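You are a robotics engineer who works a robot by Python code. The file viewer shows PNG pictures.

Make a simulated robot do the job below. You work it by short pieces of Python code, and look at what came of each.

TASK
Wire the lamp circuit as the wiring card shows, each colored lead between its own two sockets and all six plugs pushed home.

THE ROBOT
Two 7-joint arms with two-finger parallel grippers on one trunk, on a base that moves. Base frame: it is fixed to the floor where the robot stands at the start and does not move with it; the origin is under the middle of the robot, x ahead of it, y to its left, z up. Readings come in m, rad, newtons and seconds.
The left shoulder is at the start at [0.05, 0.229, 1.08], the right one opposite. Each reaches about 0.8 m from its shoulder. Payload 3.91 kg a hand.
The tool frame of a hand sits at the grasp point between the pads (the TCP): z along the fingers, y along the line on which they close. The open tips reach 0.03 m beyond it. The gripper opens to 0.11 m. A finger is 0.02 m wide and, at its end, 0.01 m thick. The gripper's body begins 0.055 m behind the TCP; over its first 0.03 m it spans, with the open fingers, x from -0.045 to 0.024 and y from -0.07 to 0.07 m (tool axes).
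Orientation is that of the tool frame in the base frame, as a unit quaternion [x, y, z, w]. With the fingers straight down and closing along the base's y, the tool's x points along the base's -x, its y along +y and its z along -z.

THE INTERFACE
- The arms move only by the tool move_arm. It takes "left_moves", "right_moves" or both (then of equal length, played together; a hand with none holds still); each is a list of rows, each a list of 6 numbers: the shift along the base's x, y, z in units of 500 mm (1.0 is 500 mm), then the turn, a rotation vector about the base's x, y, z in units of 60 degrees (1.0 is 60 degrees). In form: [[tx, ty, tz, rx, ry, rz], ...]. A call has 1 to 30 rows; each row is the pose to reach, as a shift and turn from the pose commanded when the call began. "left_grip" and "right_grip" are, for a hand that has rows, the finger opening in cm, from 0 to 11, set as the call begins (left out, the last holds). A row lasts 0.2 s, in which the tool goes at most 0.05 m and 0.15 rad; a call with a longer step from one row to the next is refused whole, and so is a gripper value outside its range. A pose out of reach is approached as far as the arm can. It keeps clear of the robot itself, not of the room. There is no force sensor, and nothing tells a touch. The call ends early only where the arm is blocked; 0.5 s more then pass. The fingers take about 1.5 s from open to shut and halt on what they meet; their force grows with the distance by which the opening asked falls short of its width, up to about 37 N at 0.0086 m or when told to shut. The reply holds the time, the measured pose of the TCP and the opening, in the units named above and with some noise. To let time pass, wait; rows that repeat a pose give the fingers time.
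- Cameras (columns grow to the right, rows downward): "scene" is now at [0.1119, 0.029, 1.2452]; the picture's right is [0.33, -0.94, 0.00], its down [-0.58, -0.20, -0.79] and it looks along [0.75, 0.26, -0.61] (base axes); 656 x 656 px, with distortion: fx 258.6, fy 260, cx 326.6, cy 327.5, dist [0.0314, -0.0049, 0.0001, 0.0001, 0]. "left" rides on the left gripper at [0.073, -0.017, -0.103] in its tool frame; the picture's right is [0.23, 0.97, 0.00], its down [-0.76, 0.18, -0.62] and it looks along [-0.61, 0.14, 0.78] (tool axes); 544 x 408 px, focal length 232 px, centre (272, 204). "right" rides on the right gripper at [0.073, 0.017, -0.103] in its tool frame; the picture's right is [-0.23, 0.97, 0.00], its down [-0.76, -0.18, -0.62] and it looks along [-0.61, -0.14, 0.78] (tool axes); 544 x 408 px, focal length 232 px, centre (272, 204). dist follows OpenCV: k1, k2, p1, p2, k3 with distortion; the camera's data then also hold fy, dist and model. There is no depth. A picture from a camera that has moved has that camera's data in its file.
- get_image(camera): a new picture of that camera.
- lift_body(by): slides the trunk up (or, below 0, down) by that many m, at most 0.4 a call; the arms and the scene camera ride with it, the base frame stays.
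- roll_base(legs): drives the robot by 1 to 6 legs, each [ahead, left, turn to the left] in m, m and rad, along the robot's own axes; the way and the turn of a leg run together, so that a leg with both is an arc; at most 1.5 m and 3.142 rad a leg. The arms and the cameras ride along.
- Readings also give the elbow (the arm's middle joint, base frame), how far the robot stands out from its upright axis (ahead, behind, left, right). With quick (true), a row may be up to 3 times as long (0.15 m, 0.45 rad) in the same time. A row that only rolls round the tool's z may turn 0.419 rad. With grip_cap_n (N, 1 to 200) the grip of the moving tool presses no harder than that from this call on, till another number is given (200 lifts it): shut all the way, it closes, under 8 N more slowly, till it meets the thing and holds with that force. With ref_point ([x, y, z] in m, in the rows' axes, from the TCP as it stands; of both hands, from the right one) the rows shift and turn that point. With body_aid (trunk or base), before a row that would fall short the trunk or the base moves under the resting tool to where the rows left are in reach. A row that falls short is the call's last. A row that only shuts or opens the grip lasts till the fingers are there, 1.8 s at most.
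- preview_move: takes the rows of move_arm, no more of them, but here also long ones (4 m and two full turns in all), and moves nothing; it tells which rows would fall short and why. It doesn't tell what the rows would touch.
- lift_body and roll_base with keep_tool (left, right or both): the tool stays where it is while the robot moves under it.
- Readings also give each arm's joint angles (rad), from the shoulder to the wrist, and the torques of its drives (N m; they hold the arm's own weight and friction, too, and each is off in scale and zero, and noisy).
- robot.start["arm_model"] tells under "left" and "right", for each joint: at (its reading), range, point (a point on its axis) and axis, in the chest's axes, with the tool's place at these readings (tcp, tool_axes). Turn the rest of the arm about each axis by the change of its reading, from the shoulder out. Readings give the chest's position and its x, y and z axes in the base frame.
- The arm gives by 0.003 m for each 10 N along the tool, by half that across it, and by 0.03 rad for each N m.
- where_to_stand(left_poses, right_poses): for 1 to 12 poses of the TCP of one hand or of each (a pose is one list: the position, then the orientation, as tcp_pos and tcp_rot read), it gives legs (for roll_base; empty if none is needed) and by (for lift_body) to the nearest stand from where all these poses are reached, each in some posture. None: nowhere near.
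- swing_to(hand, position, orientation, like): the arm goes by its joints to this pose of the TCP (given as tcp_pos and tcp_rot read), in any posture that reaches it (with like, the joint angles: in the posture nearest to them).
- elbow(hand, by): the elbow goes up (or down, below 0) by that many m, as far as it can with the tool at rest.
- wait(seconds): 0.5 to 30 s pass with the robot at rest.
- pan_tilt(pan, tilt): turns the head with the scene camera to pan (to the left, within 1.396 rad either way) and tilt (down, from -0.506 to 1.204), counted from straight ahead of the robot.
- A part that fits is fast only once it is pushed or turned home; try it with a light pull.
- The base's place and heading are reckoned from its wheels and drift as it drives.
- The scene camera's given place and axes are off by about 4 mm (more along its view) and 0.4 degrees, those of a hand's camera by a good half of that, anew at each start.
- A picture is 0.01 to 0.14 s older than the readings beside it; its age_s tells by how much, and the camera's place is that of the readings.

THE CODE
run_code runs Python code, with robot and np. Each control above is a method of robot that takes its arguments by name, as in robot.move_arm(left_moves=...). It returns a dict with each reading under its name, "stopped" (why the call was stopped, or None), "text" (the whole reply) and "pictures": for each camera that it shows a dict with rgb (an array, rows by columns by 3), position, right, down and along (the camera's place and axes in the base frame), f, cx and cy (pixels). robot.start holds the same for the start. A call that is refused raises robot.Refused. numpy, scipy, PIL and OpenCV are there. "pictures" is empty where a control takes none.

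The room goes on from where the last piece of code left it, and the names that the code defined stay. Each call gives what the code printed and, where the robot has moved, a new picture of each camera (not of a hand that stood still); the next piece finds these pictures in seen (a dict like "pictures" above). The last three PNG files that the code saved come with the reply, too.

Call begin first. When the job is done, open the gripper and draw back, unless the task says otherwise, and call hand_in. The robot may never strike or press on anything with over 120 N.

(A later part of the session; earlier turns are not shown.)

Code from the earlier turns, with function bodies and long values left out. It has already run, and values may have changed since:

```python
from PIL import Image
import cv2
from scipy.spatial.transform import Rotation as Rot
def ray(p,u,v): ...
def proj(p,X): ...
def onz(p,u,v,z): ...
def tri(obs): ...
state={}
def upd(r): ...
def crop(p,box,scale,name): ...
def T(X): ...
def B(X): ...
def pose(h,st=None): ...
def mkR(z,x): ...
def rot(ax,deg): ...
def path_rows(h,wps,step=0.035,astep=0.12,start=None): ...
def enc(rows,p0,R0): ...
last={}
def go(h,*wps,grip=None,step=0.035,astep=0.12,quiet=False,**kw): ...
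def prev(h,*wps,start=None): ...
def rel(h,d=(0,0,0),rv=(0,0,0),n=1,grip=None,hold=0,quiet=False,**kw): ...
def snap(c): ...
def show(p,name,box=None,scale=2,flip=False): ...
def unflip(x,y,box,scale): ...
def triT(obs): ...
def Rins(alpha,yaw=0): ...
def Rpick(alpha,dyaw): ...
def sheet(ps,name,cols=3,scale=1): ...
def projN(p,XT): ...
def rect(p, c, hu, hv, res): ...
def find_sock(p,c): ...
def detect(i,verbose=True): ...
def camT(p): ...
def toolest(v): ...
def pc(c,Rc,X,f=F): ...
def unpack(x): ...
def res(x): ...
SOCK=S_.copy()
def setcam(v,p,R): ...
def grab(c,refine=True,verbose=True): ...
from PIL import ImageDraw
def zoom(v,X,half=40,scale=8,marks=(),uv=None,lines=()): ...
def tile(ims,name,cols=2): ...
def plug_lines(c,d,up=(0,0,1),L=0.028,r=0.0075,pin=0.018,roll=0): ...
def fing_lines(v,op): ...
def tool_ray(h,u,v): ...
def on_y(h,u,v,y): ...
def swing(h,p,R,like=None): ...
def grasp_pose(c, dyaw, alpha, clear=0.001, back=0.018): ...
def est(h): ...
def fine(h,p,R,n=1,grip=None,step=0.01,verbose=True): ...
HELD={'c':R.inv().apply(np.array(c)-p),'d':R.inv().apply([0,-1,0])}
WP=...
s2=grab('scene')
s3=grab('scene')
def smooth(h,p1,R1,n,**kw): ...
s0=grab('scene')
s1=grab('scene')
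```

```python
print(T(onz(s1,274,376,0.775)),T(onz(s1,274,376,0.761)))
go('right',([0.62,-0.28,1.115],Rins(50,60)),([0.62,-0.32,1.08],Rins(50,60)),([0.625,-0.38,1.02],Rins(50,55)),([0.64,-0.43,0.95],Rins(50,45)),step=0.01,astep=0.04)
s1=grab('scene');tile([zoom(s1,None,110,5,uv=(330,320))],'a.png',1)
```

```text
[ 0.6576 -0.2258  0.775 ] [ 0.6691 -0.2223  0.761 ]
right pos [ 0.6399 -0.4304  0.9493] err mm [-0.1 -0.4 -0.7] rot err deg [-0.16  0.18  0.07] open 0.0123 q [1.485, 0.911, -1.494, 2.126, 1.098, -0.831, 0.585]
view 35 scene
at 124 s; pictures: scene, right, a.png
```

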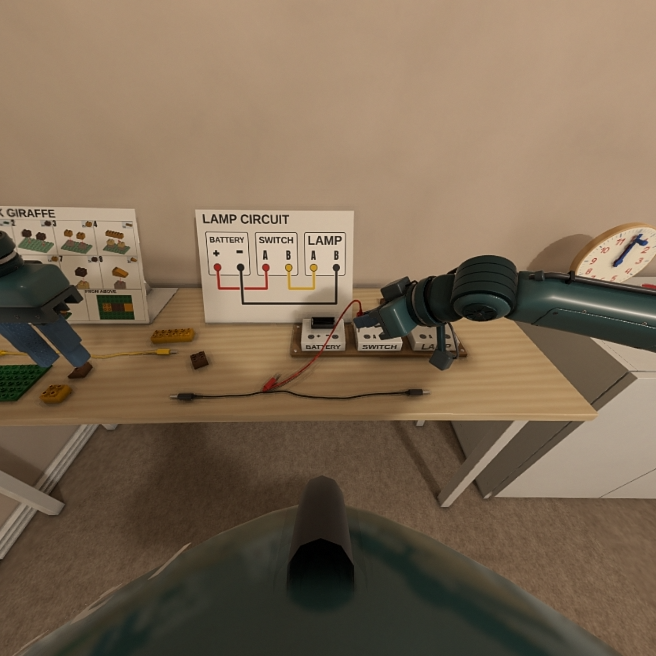

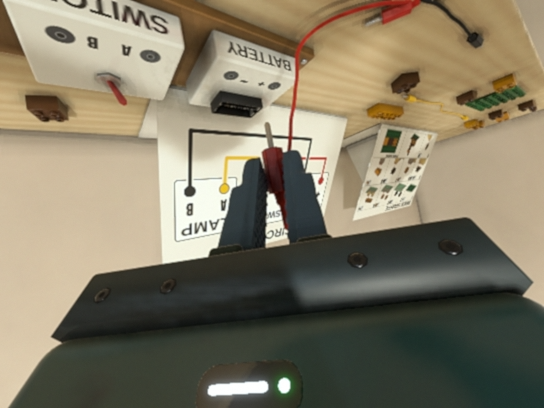

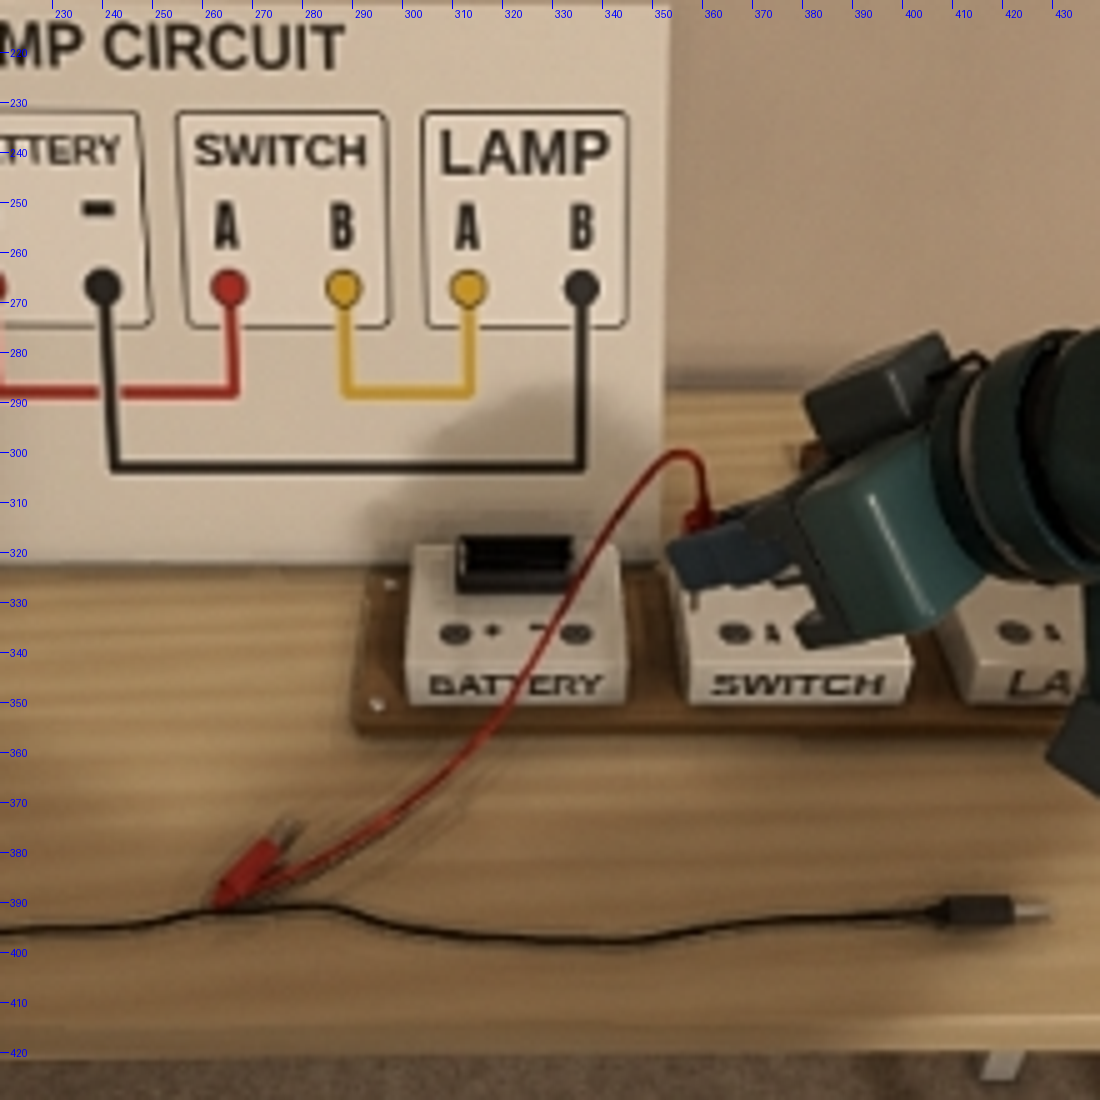

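```python
go('right',([0.655,-0.50,0.93],Rins(50,40)),step=0.008,astep=0.04)
s1=grab('scene');tile([zoom(s1,None,90,6,uv=(330,340))],'a.png',1)
```

```text
right pos [ 0.6557 -0.4991  0.9312] err mm [0.7 0.9 1.2] rot err deg [-0.07 -0.14 -0.16] open 0.0123 q [1.466, 1.08, -1.531, 2.105, 1.133, -0.735, 0.485]
view 36 scene
at 126 s; pictures: scene, right, a.png
```

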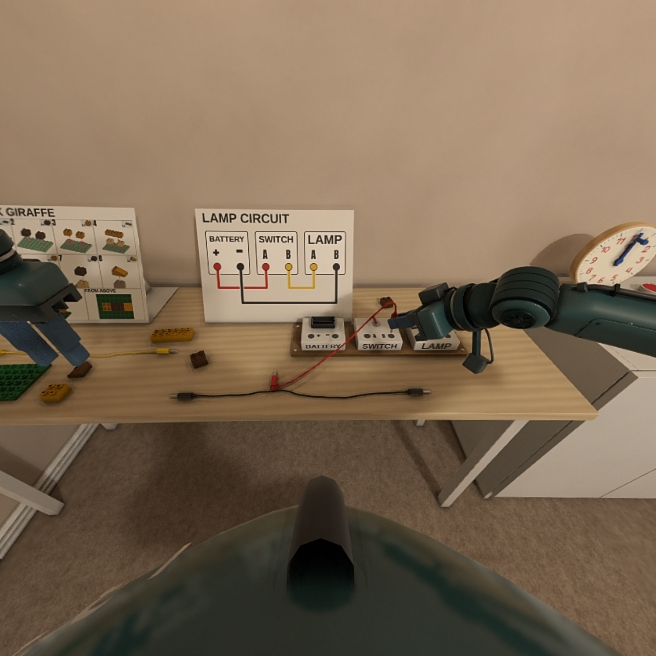

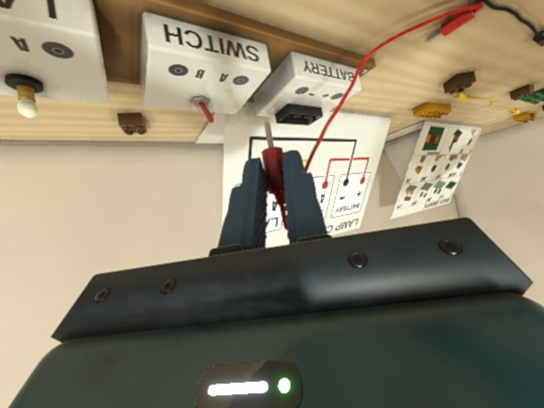

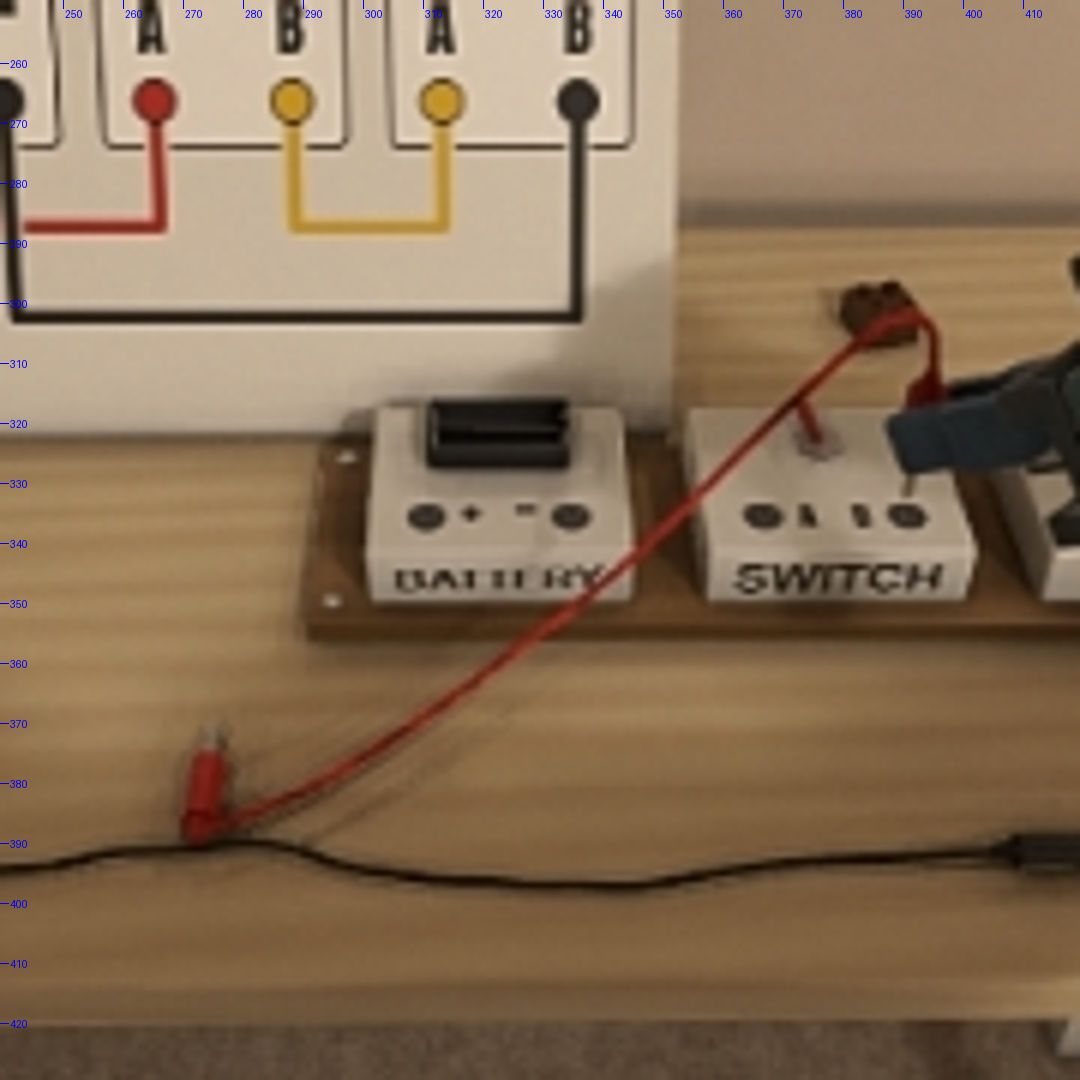

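```python
go('right',([0.665,-0.535,0.925],Rins(50,35)),step=0.006,astep=0.04)
s1=grab('scene')
def tipT(): return HELD['c']+HELD['d']*0.032
def ins_pose(j,hgt,yaw,alpha=50):
    R=Rins(alpha,yaw);d=R.apply(HELD['d'])
    ax=np.cross(d,[0,0,-1]);R=Rot.from_rotvec(ax)*R
    return SOCK[j]+[0,0,hgt]-R.apply(tipT()),R
p,R=ins_pose(2,0.04,15);print(p)
go('right',(p+[-0.03,0,0.02],R),(p,R),step=0.01,astep=0.04)
s2=grab('scene')
tile([zoom(s,None,90,4,uv=(330,340)) for s in(s1,s2)],'a.png',2)
```

```text
right pos [ 0.6646 -0.5358  0.9264] err mm [-0.4 -0.8  1.4] rot err deg [0.07 0.39 0.33] open 0.0123 q [1.447, 1.15, -1.524, 2.084, 1.136, -0.726, 0.482]
view 37 scene
[ 0.7308 -0.4603  0.8916]
right pos [ 0.7307 -0.4601  0.8916] err mm [-0.1  0.2  0. ] rot err deg [ 0.13 -0.36 -0.16] open 0.0123 q [1.358, 0.716, -1.511, 1.871, 0.63, -1.044, 1.108]
view 38 scene
at 132 s; pictures: scene, right, a.png
```

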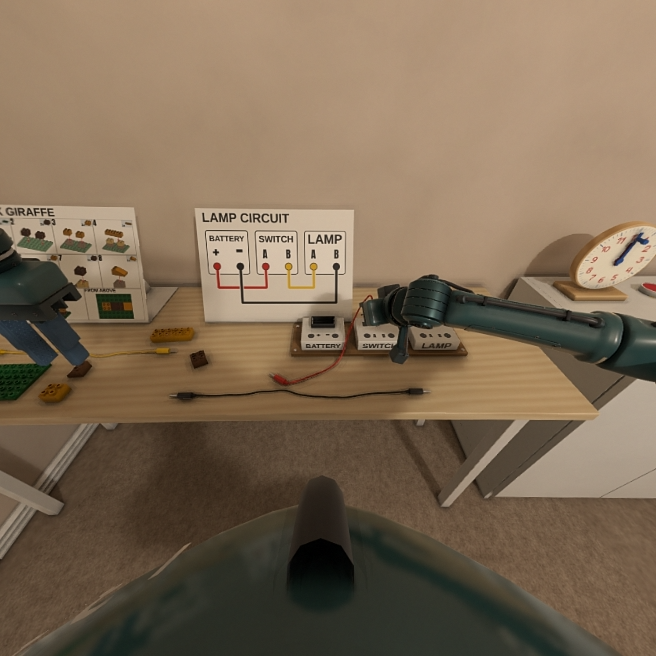

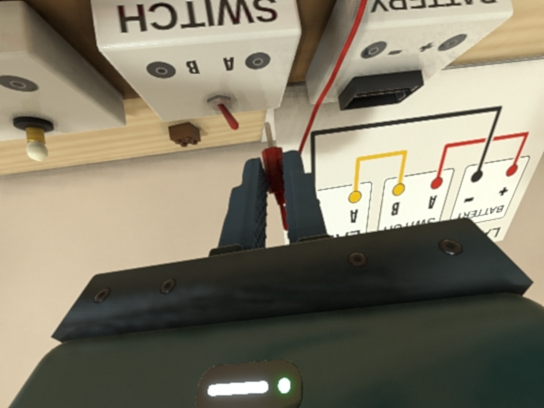

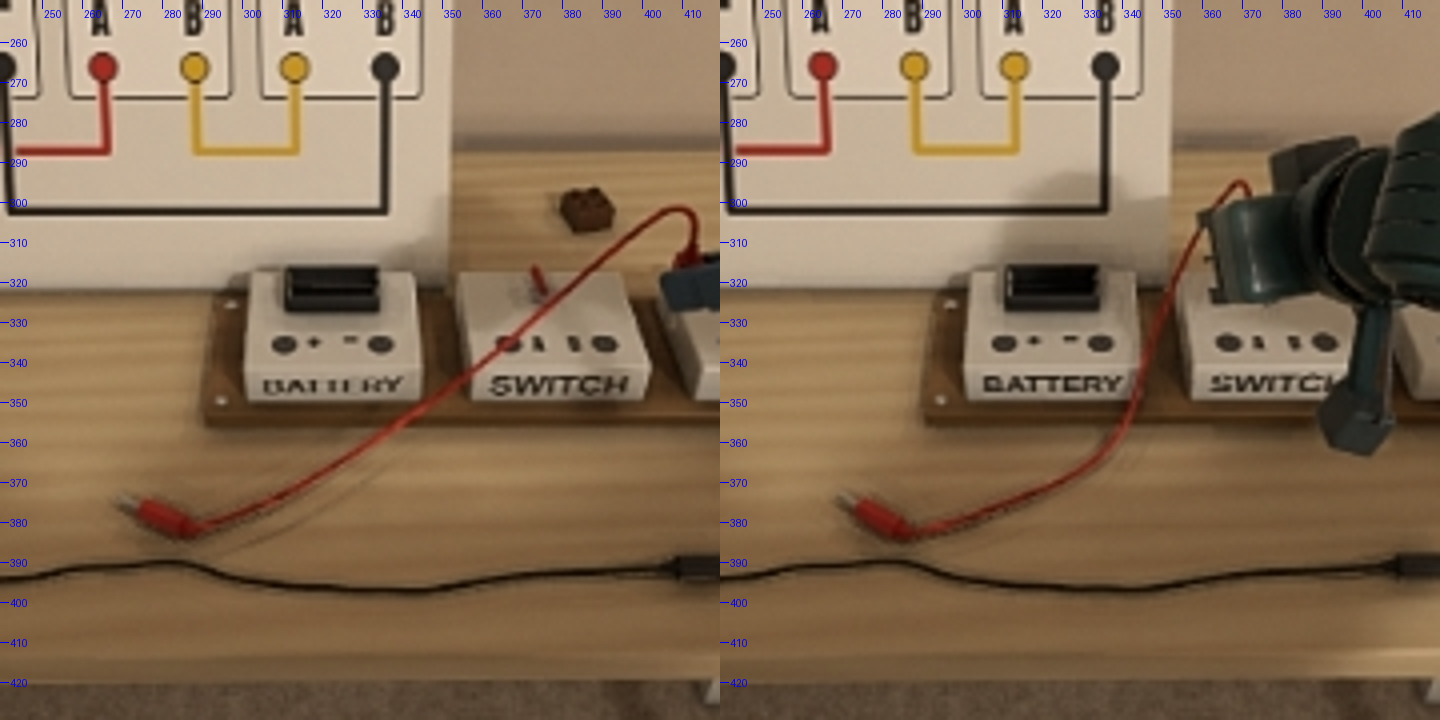

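```python
OB=([0.745,-0.32,0.875],Rins(40,-90))
prev('left',([0.66,-0.15,0.97],Rins(15,-50)),([0.745,-0.27,0.91],Rins(40,-90)),OB)
go('left',([0.66,-0.15,0.97],Rins(15,-50)),([0.745,-0.27,0.91],Rins(40,-90)),OB,grip=8)
p,R=ins_pose(2,0.012,15)
fine('right',p,R,n=1,step=0.005)
upd(robot.wait(seconds=0.5))
def held_lines(v_hold):
    p,R=v_hold['tool'];return plug_lines(p+R.apply(HELD['c']),R.apply(HELD['d']),up=R.apply([1,0,0]),r=0.007)
def sock_lines(j):
    a=np.radians(np.arange(0,361,15));return [SOCK[j]+np.column_stack([np.cos(a),np.sin(a),0*a])*r for r in(0.008,)]+[[SOCK[j],SOCK[j]+[0,0,0.03]]]
a=grab('right');b=grab('left')
tile([zoom(v,SOCK[2]+[0,0,0.018],h,s,lines=held_lines(a)+sock_lines(2)) for v,h,s in((a,48,8),(b,32,12))],'a.png',2)
```

```text
every row is in reach
left pos [ 0.7448 -0.3209  0.874 ] err mm [-0.2 -0.9 -1. ] rot err deg [-0.24 -0.27 -0.03] open 0.08 q [1.508, 0.382, -1.653, 1.087, 2.171, -1.031, -1.063]
right at [ 0.7302 -0.4618  0.8624] err mm [-0.6 -1.5 -1.2] rot [ 0.14  0.04 -0.14] open 0.0123 tq [12.38, 2.4, 7.06, 0.53, -0.51, 0.33, 0.09]
view 39 right socks [0, 2, 3] corr [ 0.69  0.25 -0.12 -0.02 -0.01 -0.07] cost 1.9 tool [ 0.7308 -0.4617  0.8623]
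view 40 left socks [0, 1, 2] corr [ 0.02 -0.41 -0.48  0.06  0.   -0.02] cost 1.2 tool [ 0.7453 -0.322   0.8744]
at 138 s; pictures: scene, right, left, a.png
```

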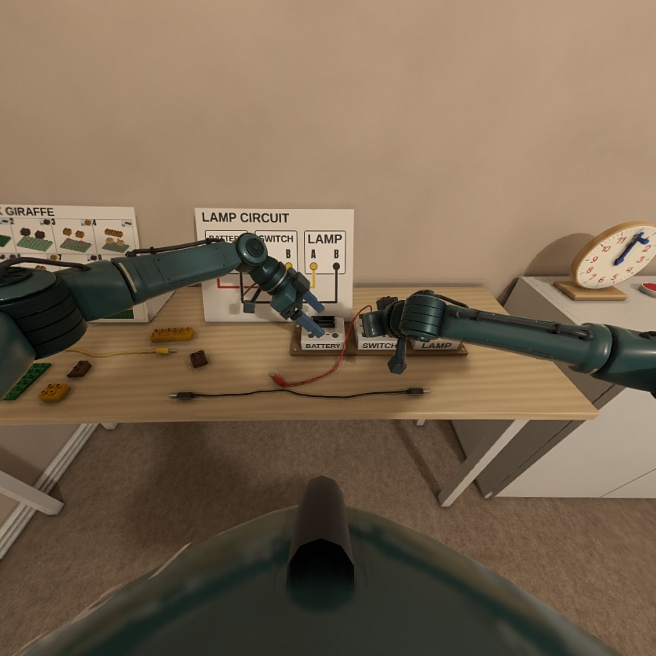

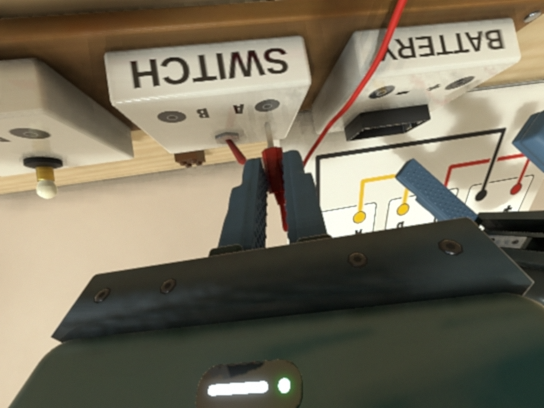

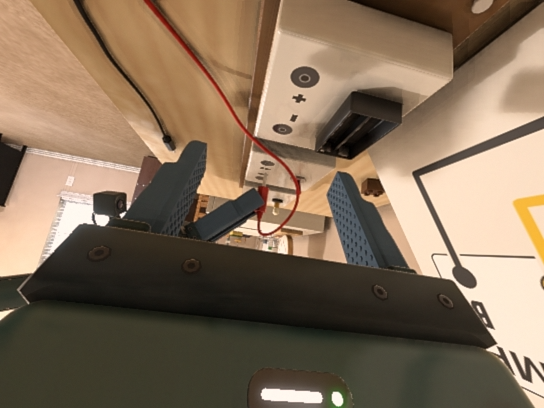

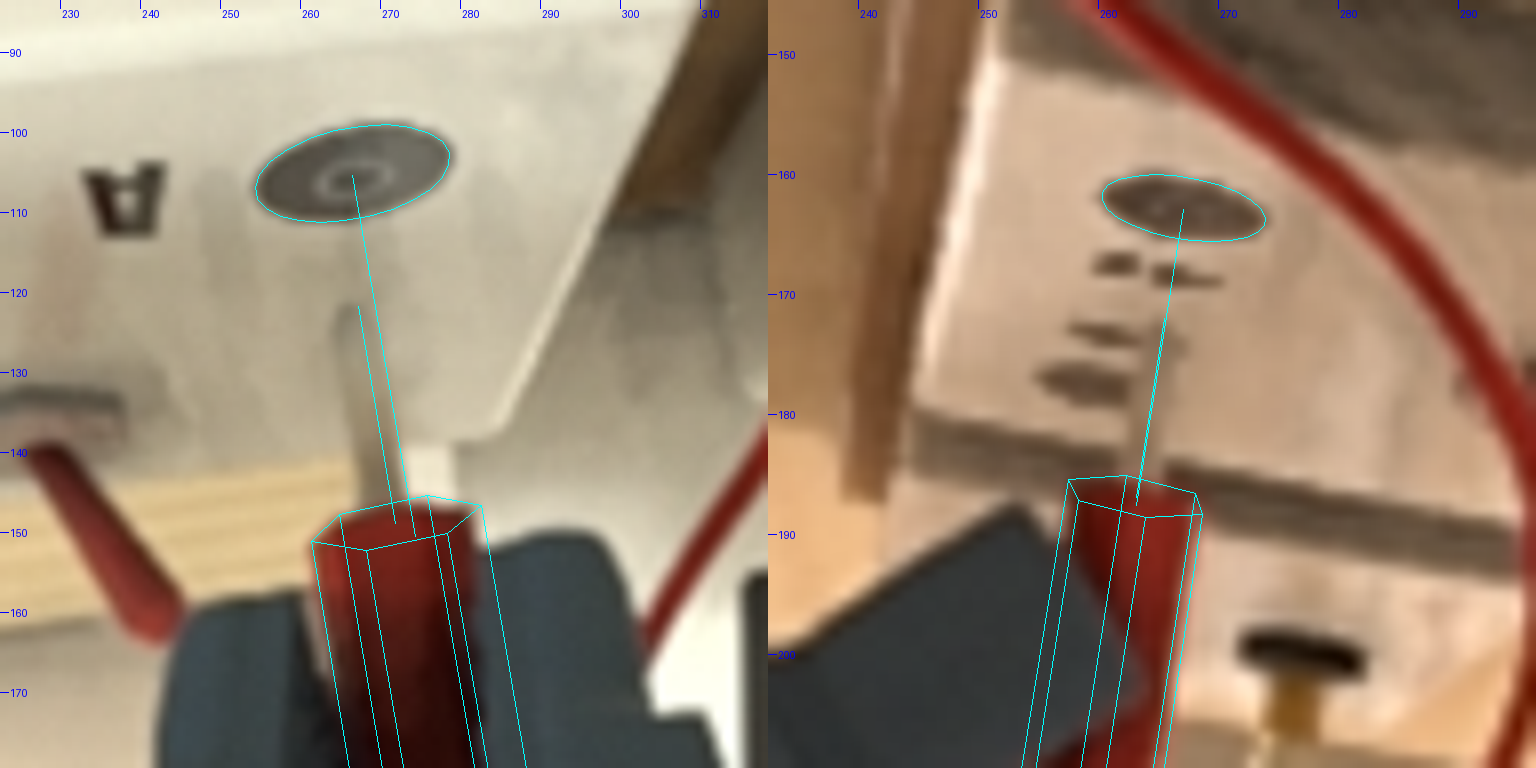

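```python
def side(v,j,hw=0.014,z0=-0.006,z1=0.046,res=0.00006,enh=True,marks=()):
    S=SOCK[j] if np.isscalar(j) else np.array(j)
    o=T(v['position']);w=S-o;w[2]=0;w/=np.linalg.norm(w);s=np.array([w[1],-w[0],0])  # s = right as seen
    xs=np.arange(-hw,hw,res);zs=np.arange(z1,z0,-res);Z,Xs=np.meshgrid(zs,xs,indexing='ij')
    Pts=S+Xs.reshape(-1,1)*s+Z.reshape(-1,1)*np.array([0,0,1.])
    uv=projN(v,Pts).reshape(*Z.shape,2).astype(np.float32)
    im=cv2.remap(v['rgb'],uv[...,0],uv[...,1],cv2.INTER_CUBIC).astype(float)
    if enh:
        lo,hi=np.percentile(im,1),np.percentile(im,99.5);im=np.clip((im-lo)/(hi-lo),0,1)*255
    I=Image.fromarray(im.astype(np.uint8));d=ImageDraw.Draw(I)
    px=lambda x,z:((x+hw)/res,(z1-z)/res)
    for x in(-0.002,0.002):
        for z in np.arange(0,0.018,0.002): d.line([px(x,z),px(x,z+0.0005)],fill=(0,255,255))
    for x in(-0.007,0,0.007):
        for z in np.arange(0,z1,0.002): d.line([px(x,z),px(x,z+0.0004)],fill=(0,255,0))
    for k in range(-12,13):
        d.line([px(k*1e-3,z0),px(k*1e-3,z0+(0.001 if k%5 else 0.002))],fill=(0,0,255))
    for k in range(0,int(z1*1e3),1):
        d.line([px(-hw,k*1e-3),px(-hw+(0.0006 if k%5 else 0.0015),k*1e-3)],fill=(0,0,255))
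        if k%5==0: d.text(px(-hw+0.0017,k*1e-3+0.0003),str(k),fill=(0,0,255))
    for m in marks:
        oo=o;dd=np.array(m)-oo;t=((S-oo)@w)/(dd@w);q=oo+dd*t-S;x,y=px(q@s,q[2]);d.ellipse([x-3,y-3,x+3,y+3],outline=(255,0,255))
    d.text((40,2),f"{v['cam']} right=({s[0]:.2f},{s[1]:.2f})",fill=(255,255,0))
    return I
def look(h,j,other=True,name='a.png'):
    o='left' if h=='right' else 'right'
    a=grab(h);vs=[a]
    if other: vs.append(grab(o))
    p,R=a['tool'];tip=p+R.apply(tipT());sh=p+R.apply(HELD['c']+HELD['d']*0.014)
    print('model tip - socket mm',np.round((tip-SOCK[j])*1e3,2),'dir',R.apply(HELD['d']),'open',state[h+'_opening'],'tq',state[h+'_joint torques'])
    ims=[side(v,j,marks=[tip,sh]) for v in vs]
    if name: tile(ims,name,len(ims))
    return vs,tip-SOCK[j],ims
vs,e,_=look('right',2)
```

```text
view 41 right socks [2, 3] corr [ 0.39  0.24 -0.02 -0.03 -0.01  0.02] cost 0.6 tool [ 0.7305 -0.4617  0.8624]
view 42 left socks [0, 1, 2] corr [ 0.02 -0.4  -0.47  0.06  0.   -0.03] cost 1.2 tool [ 0.7453 -0.322   0.8744]
model tip - socket mm [-0.39 -1.35 10.86] dir [-0.002   0.0015 -1.    ] open 0.0123 tq [12.83, 2.15, 7.16, 0.24, -0.43, 0.44, 0.03]
at 138 s; pictures: a.png
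```

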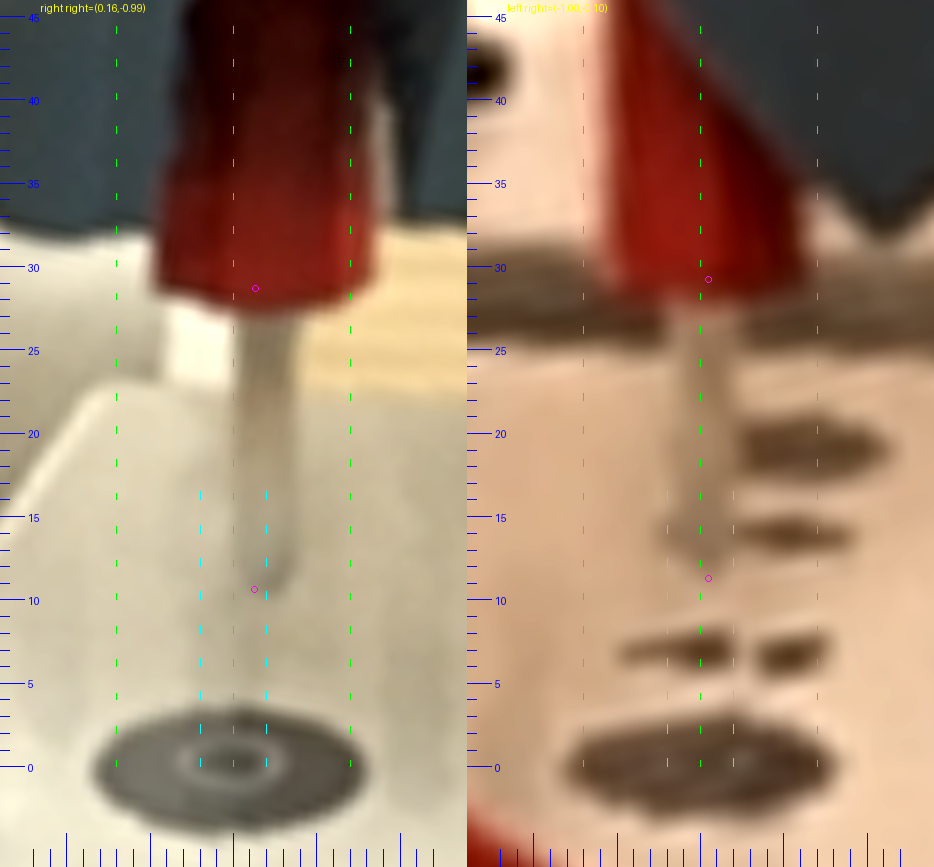

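```python
def fixheld(v,dw):
    HELD['c']=HELD['c']+v['tool'][1].inv().apply(np.array(dw)*1e-3)
fixheld(vs[0],[0.25,-0.52,-0.4])
def tip_err(h,j):
    a=grab(h,verbose=False);p,R=a['tool'];return p+R.apply(tipT())-SOCK[j]
def servo(h,j,hgt,tol=0.0003,maxit=6):
    for i in range(maxit):
        e=tip_err(h,j);print('  tip',np.round(e*1e3,2))
        d=np.array([0,0,hgt])-e
        if np.linalg.norm(d[:2])<tol and abs(d[2])<0.0008: break
        rel(h,d,n=max(1,int(np.linalg.norm(d)/0.003)),hold=2,quiet=True)
servo('right',2,0.006)
rel('right',[0,0,-0.0035],n=2,hold=2,quiet=True)
vs,e,_=look('right',2)
```

```text
tip [-0.15 -1.87 10.47]
  tip [-0.02  0.35  6.4 ]
  tip [-0.63 -0.56  5.56]
  tip [1.08 0.26 6.29]
  tip [0.16 0.37 5.25]
  tip [-0.01  0.34  6.32]
view 49 right socks [3] corr [-0.17 -0.19 -0.31  0.    0.   -0.  ] cost 0.2 tool [ 0.7304 -0.4604  0.8546]
view 50 left socks [0, 1] corr [-0.03 -0.3  -0.38  0.04  0.   -0.06] cost 1.9 tool [ 0.7453 -0.3219  0.8744]
model tip - socket mm [-0.21 -0.43  2.63] dir [-0.0018  0.0035 -1.    ] open 0.0123 tq [12.4, 2.37, 7.34, 0.47, -0.45, 0.38, 0.03]
at 143 s; pictures: scene, right, a.png
```

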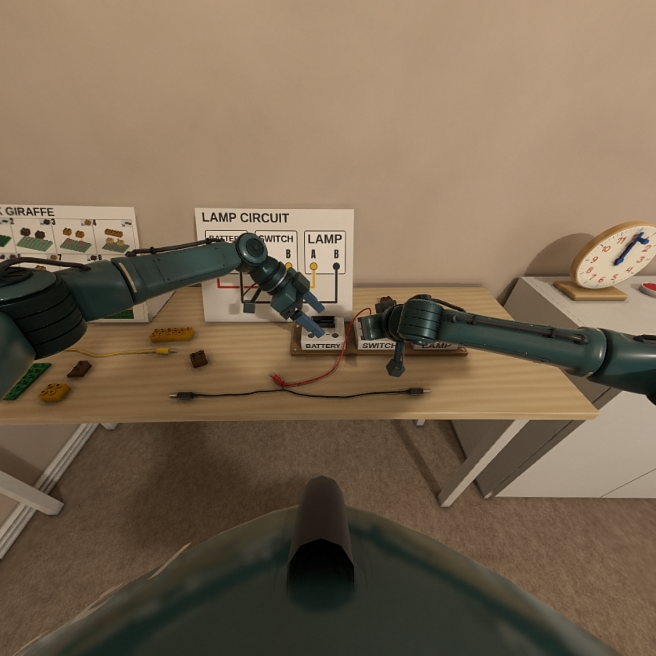

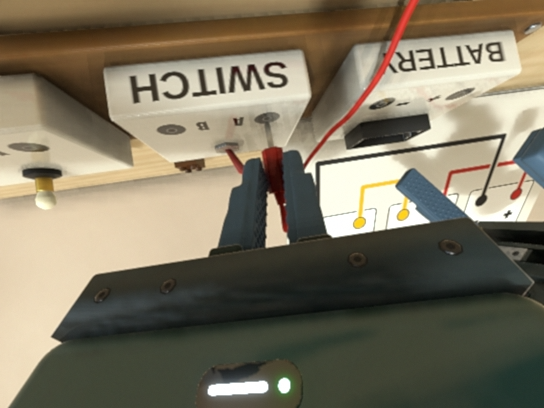

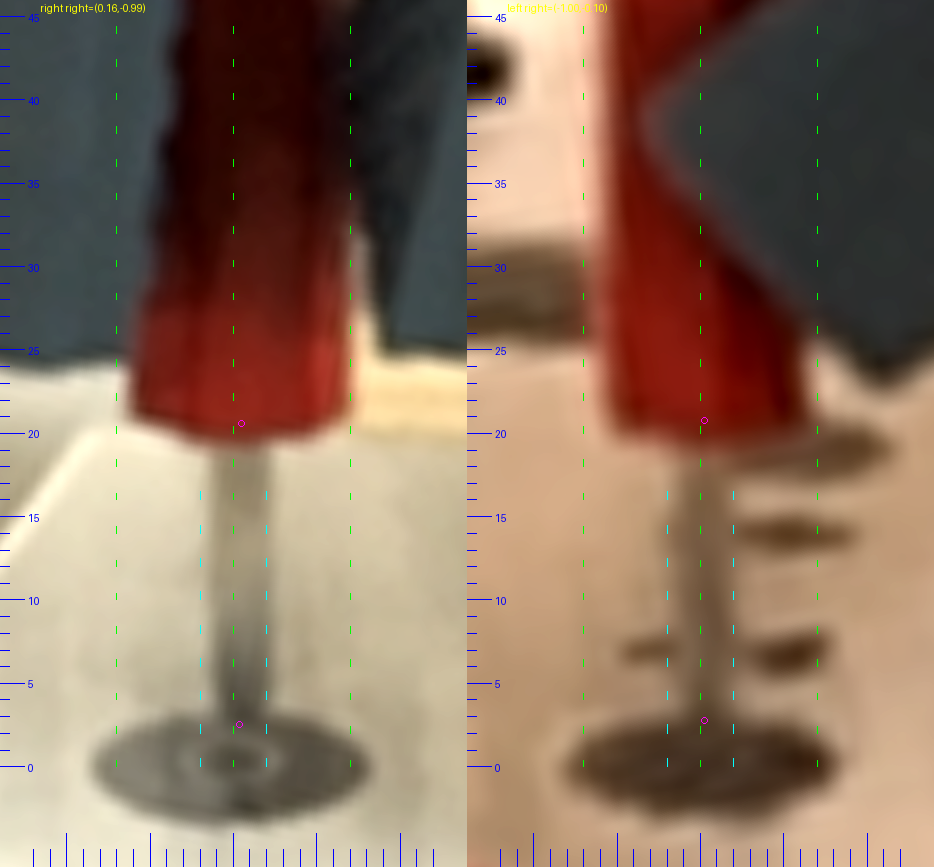

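```python
rel('right',[0.0002,0.0004,-0.0005],n=1,hold=1,quiet=True)
print(tip_err('right',2)*1e3)
rel('right',[0,0,-0.0045],n=4,hold=2,quiet=True)
vs,e,_=look('right',2)
```

```text
[-0.4225 -0.0762  2.0491]
view 52 right socks [1, 3] corr [ 0.45 -0.34  0.42 -0.07 -0.01  0.01] cost 1.1 tool [ 0.7301 -0.4598  0.8496]
view 53 left socks [0, 1] corr [ 0.07 -0.49 -0.56  0.04 -0.   -0.01] cost 1.4 tool [ 0.7454 -0.3221  0.8743]
model tip - socket mm [-0.51 -0.04 -2.43] dir [-0.0015 -0.0003 -1.    ] open 0.0123 tq [12.37, 1.57, 7.18, 0.45, -0.4, 0.42, 0.05]
at 145 s; pictures: scene, right, a.png
```

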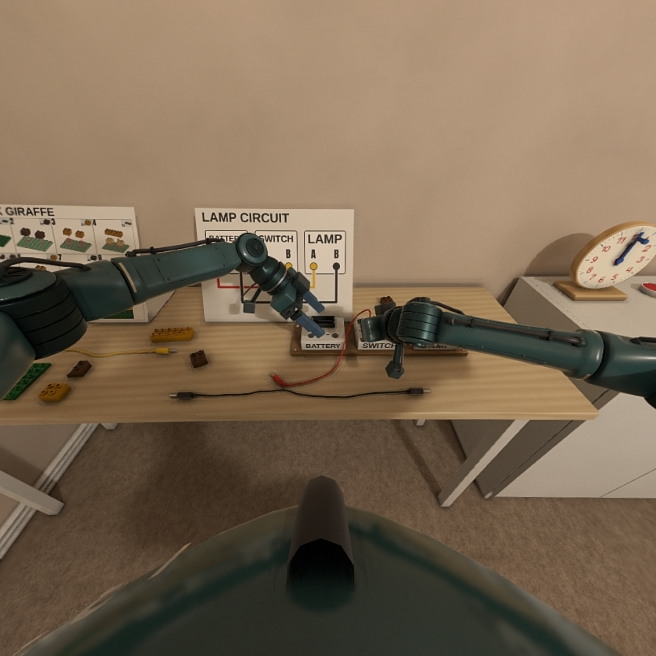

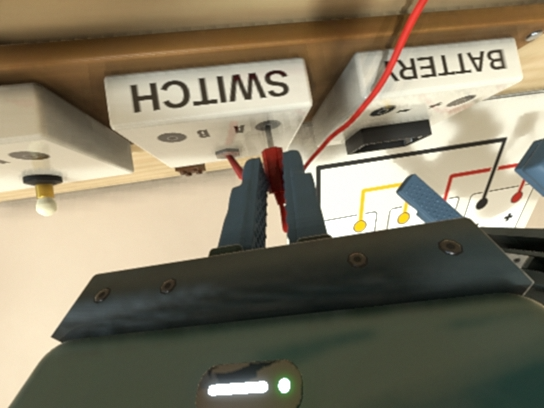

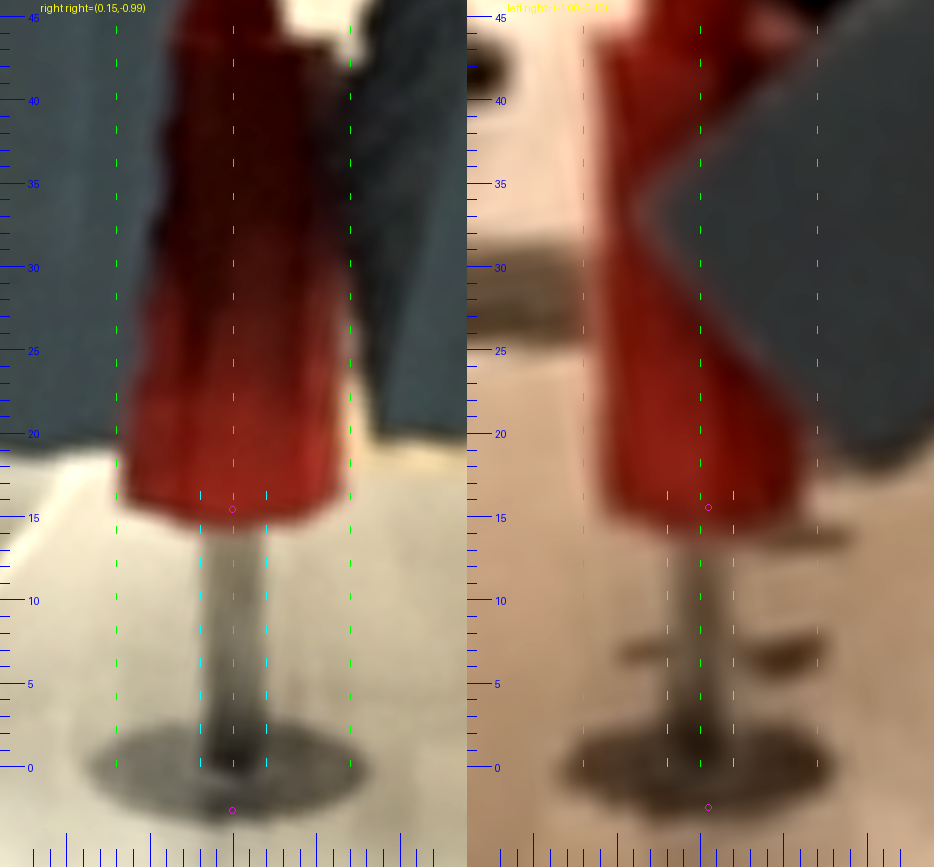

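```python
ims=[]
for k in range(3):
    rel('right',[0,0,-0.004],n=3,hold=2,quiet=True)
    vs,e,im=look('right',2,name=None);ims+=im
tile([i.resize((i.width*2//3,i.height*2//3)) for i in ims],'a.png',6)
```

```text
view 54 right socks [3] corr [ 0.11  1.12 -0.07  0.01 -0.    0.01] cost 1.2 tool [ 0.7301 -0.4596  0.8472]
view 55 left socks [0, 1] corr [ 0.1  -0.45 -0.54  0.04 -0.    0.01] cost 1.2 tool [ 0.7454 -0.322   0.8742]
model tip - socket mm [-0.29  0.27 -4.66] dir [ 0.002   0.0031 -1.    ] open 0.0123 tq [10.76, 2.55, 5.94, 1.09, 0.02, 0.23, 0.05]
view 56 right socks [3] corr [ 0.08  0.4  -0.03  0.   -0.    0.  ] cost 0.2 tool [ 0.731  -0.4599  0.8423]
view 57 left socks [0, 1] corr [ 0.05 -0.44 -0.51  0.03 -0.    0.01] cost 1.1 tool [ 0.7453 -0.322   0.8744]
model tip - socket mm [ 0.48  0.06 -9.6 ] dir [ 0.0002  0.0043 -1.    ] open 0.0123 tq [11.16, 1.65, 6.09, 0.46, -0.08, 0.18, 0.04]
view 58 right socks [3] corr [-0.02 -0.49  0.26 -0.01 -0.   -0.  ] cost 0.4 tool [ 0.73   -0.4596  0.84  ]
view 59 left socks [0, 1] corr [ 0.11 -0.35 -0.28  0.03 -0.    0.  ] cost 0.6 tool [ 0.7451 -0.322   0.8747]
model tip - socket mm [ -0.39   0.3  -11.92] dir [ 0.0028  0.0022 -1.    ] open 0.0123 tq [10.56, 1.87, 5.32, 0.3, 0.0, 0.18, 0.07]
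at 148 s; pictures: scene, right, a.png
```

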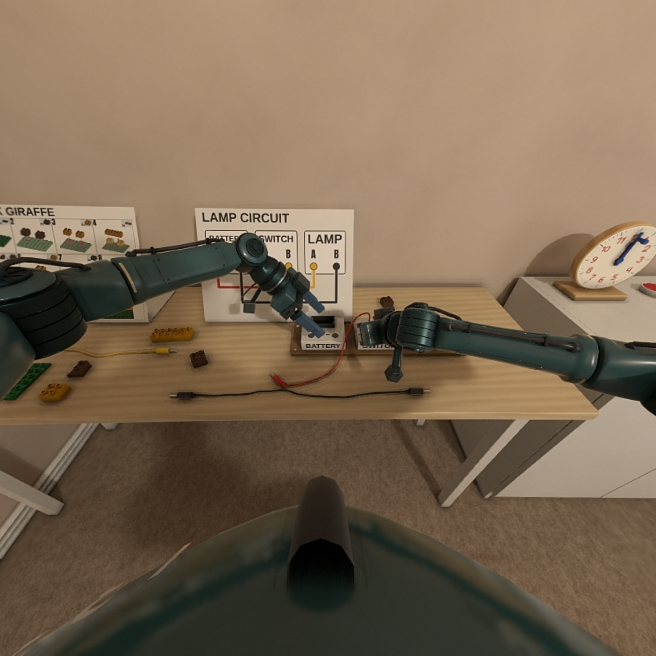

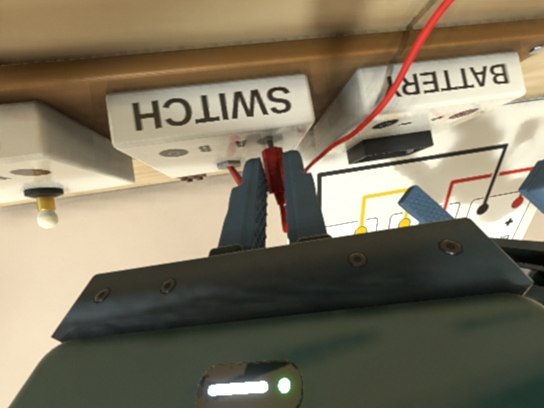

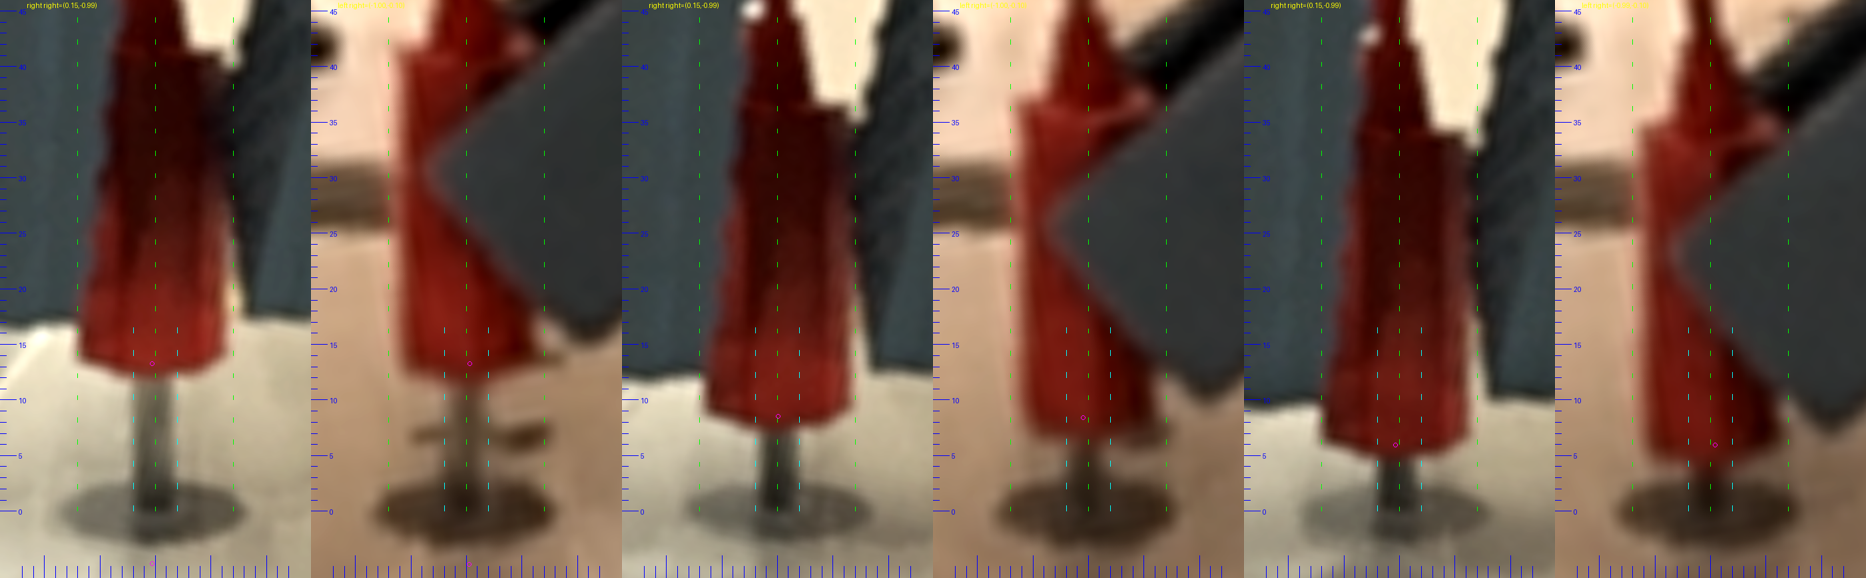

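```python
ims=[]
for dz in(0.004,0.003,0.002):
    rel('right',[0,0,-dz],n=3,hold=2,quiet=True)
    vs,e,im=look('right',2,name=None);ims+=im
tile([i.resize((i.width*2//3,i.height*2//3)) for i in ims],'a.png',6)
```

```text
view 60 right socks [3] corr [ 0.25  0.29  1.61 -0.01 -0.01  0.01] cost 2.1 tool [ 0.7304 -0.4597  0.8379]
view 61 left socks [0, 1] corr [ 0.1  -0.32 -0.31  0.02 -0.    0.03] cost 0.6 tool [ 0.7448 -0.3219  0.8748]
model tip - socket mm [  0.26   0.17 -13.87] dir [ 0.0079  0.0032 -1.    ] open 0.0123 tq [8.58, 1.91, 4.13, 0.08, 0.46, 0.12, 0.05]
view 62 right socks [3] corr [ 0.17  0.1   0.9  -0.01 -0.01  0.  ] cost 0.9 tool [ 0.7295 -0.4596  0.8353]
view 63 left socks [0, 1] corr [ 0.06 -0.3  -0.24  0.02 -0.    0.02] cost 0.4 tool [ 0.7448 -0.3219  0.875 ]
model tip - socket mm [ -0.71   0.35 -16.51] dir [ 0.0068  0.0036 -1.    ] open 0.0123 tq [8.38, 2.2, 4.32, 0.51, 0.42, 0.09, 0.1]
view 64 right socks [3] corr [-0.08 -0.48  0.08 -0.    0.   -0.  ] cost 0.3 tool [ 0.7301 -0.4598  0.8333]
view 65 left socks [0, 1] corr [ 0.11 -0.36 -0.28  0.02 -0.    0.03] cost 0.7 tool [ 0.7448 -0.3219  0.875 ]
model tip - socket mm [  0.05   0.21 -18.37] dir [ 0.0101  0.0046 -0.9999] open 0.0123 tq [8.11, 1.91, 3.46, -0.02, 0.56, 0.15, 0.02]
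at 152 s; pictures: scene, right, a.png
```

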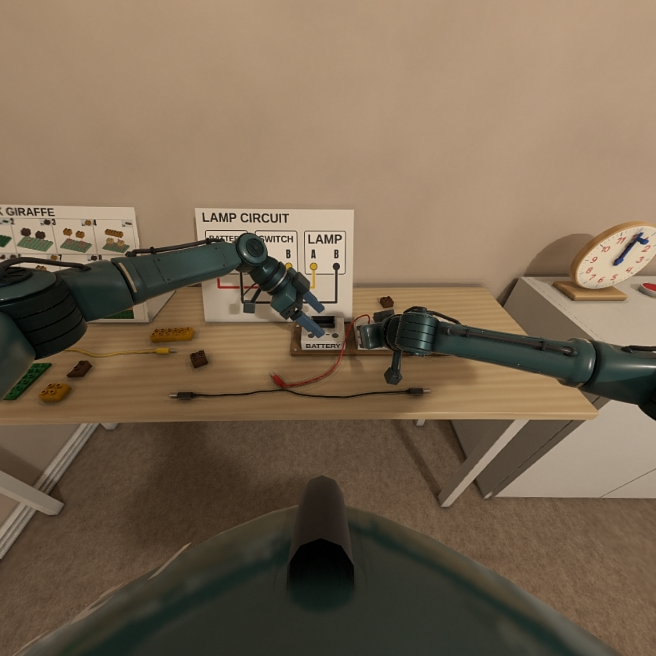

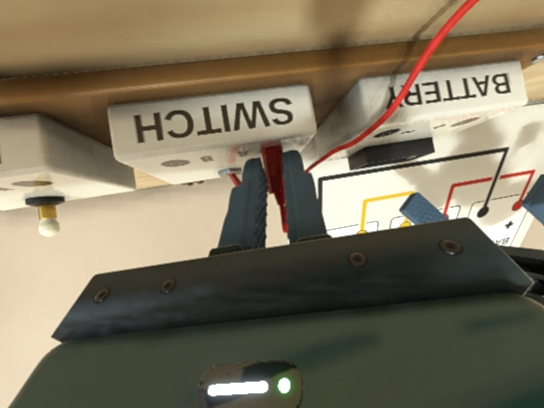

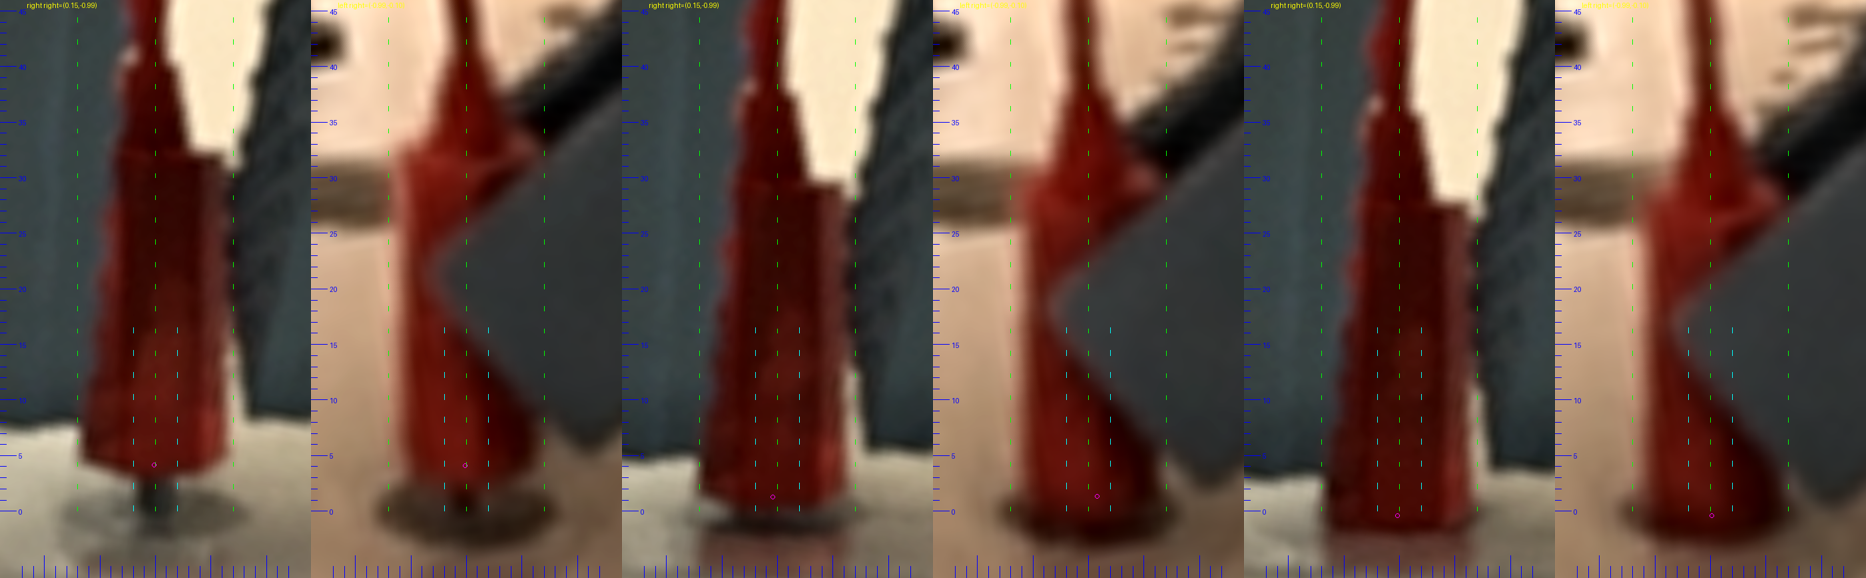

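```python
rel('right',[0,0,-0.0025],n=2,hold=2,quiet=True)
vs,e,im=look('right',2)
```

```text
view 66 right socks [3] corr [-0.05 -0.69  0.26 -0.01 -0.   -0.  ] cost 0.6 tool [ 0.7298 -0.4598  0.8334]
view 67 left socks [0, 1] corr [ 0.12 -0.4   0.35 -0.   -0.    0.01] cost 0.4 tool [ 0.7446 -0.3222  0.8749]
model tip - socket mm [ -0.14   0.29 -18.28] dir [ 0.0124  0.0061 -0.9999] open 0.0123 tq [6.66, 1.83, 2.37, -0.17, 0.88, 0.1, 0.04]
at 153 s; pictures: scene, a.png
```

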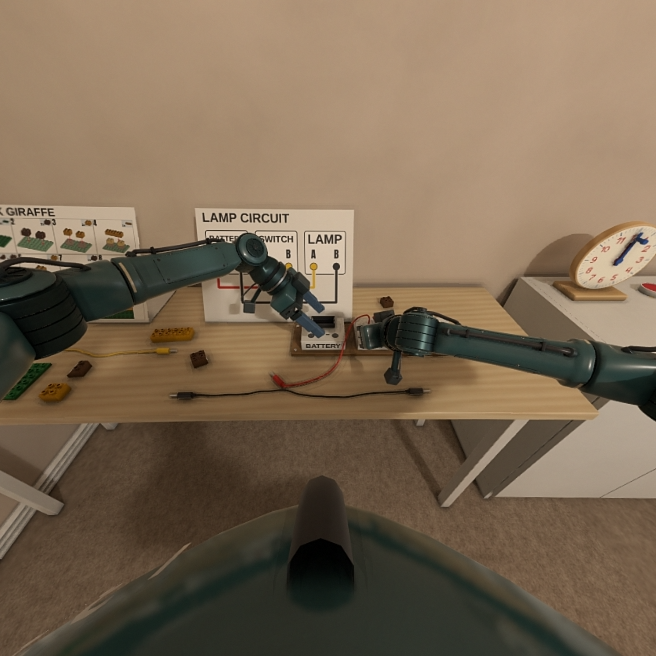

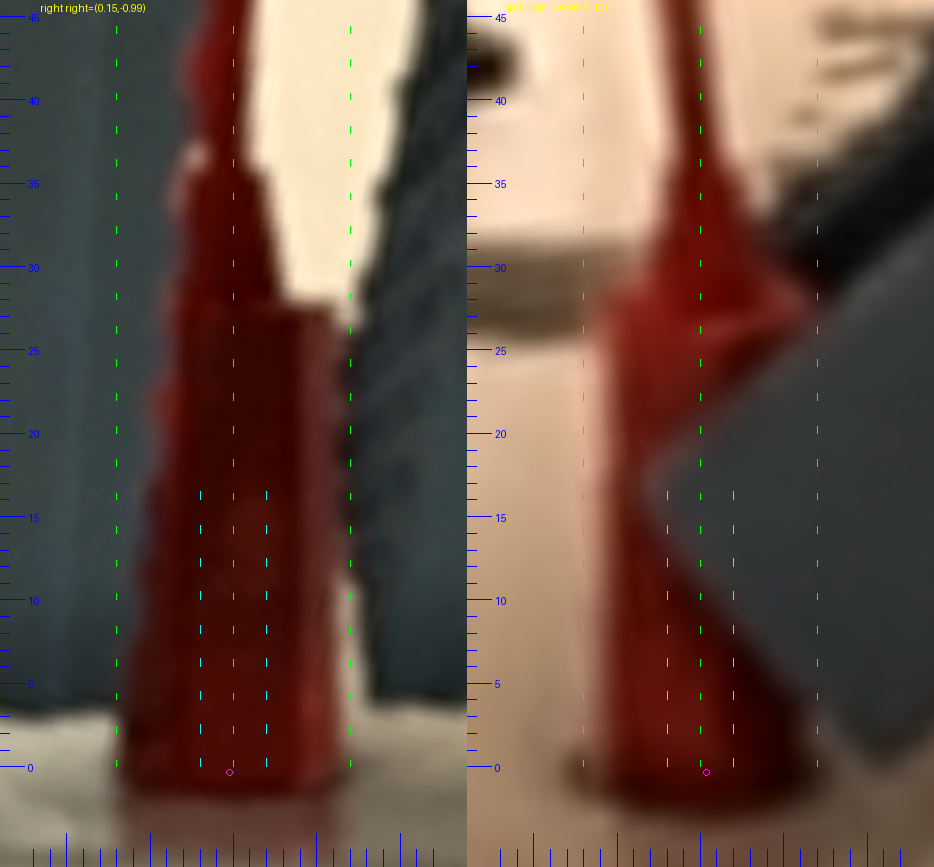

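```python
rel('right',[0,0,0.006],n=3,hold=1)
rel('right',grip=2.4,hold=4)
p,R=pose('right');zt=R.apply([0,0,1])
rel('right',-zt*0.05,n=8,hold=1)
a=grab('right');b=grab('left')
tile([side(a,2),side(b,2)],'a.png',2)
```

```text
right pos [ 0.7307 -0.4589  0.8332] open 0.0123 tq [10.84, 1.66, 5.77, 0.54, 0.21, 0.17, 0.01]
right pos [ 0.7308 -0.4587  0.8327] open 0.0242 tq [12.59, 1.77, 7.09, 0.57, -0.42, 0.42, 0.05]
right pos [ 0.6932 -0.47    0.8641] open 0.0242 tq [11.2, 2.52, 6.99, 0.53, -0.52, 0.48, 0.05]
view 68 right socks [1, 3, 4] corr [ 0.24 -0.32  0.27 -0.03 -0.01  0.04] cost 1.9 tool [ 0.6936 -0.4697  0.8644]
view 69 left socks [0, 1] corr [ 0.52 -0.5  -0.07  0.02 -0.01  0.01] cost 0.9 tool [ 0.7454 -0.3219  0.8745]
at 157 s; pictures: scene, right, a.png
```

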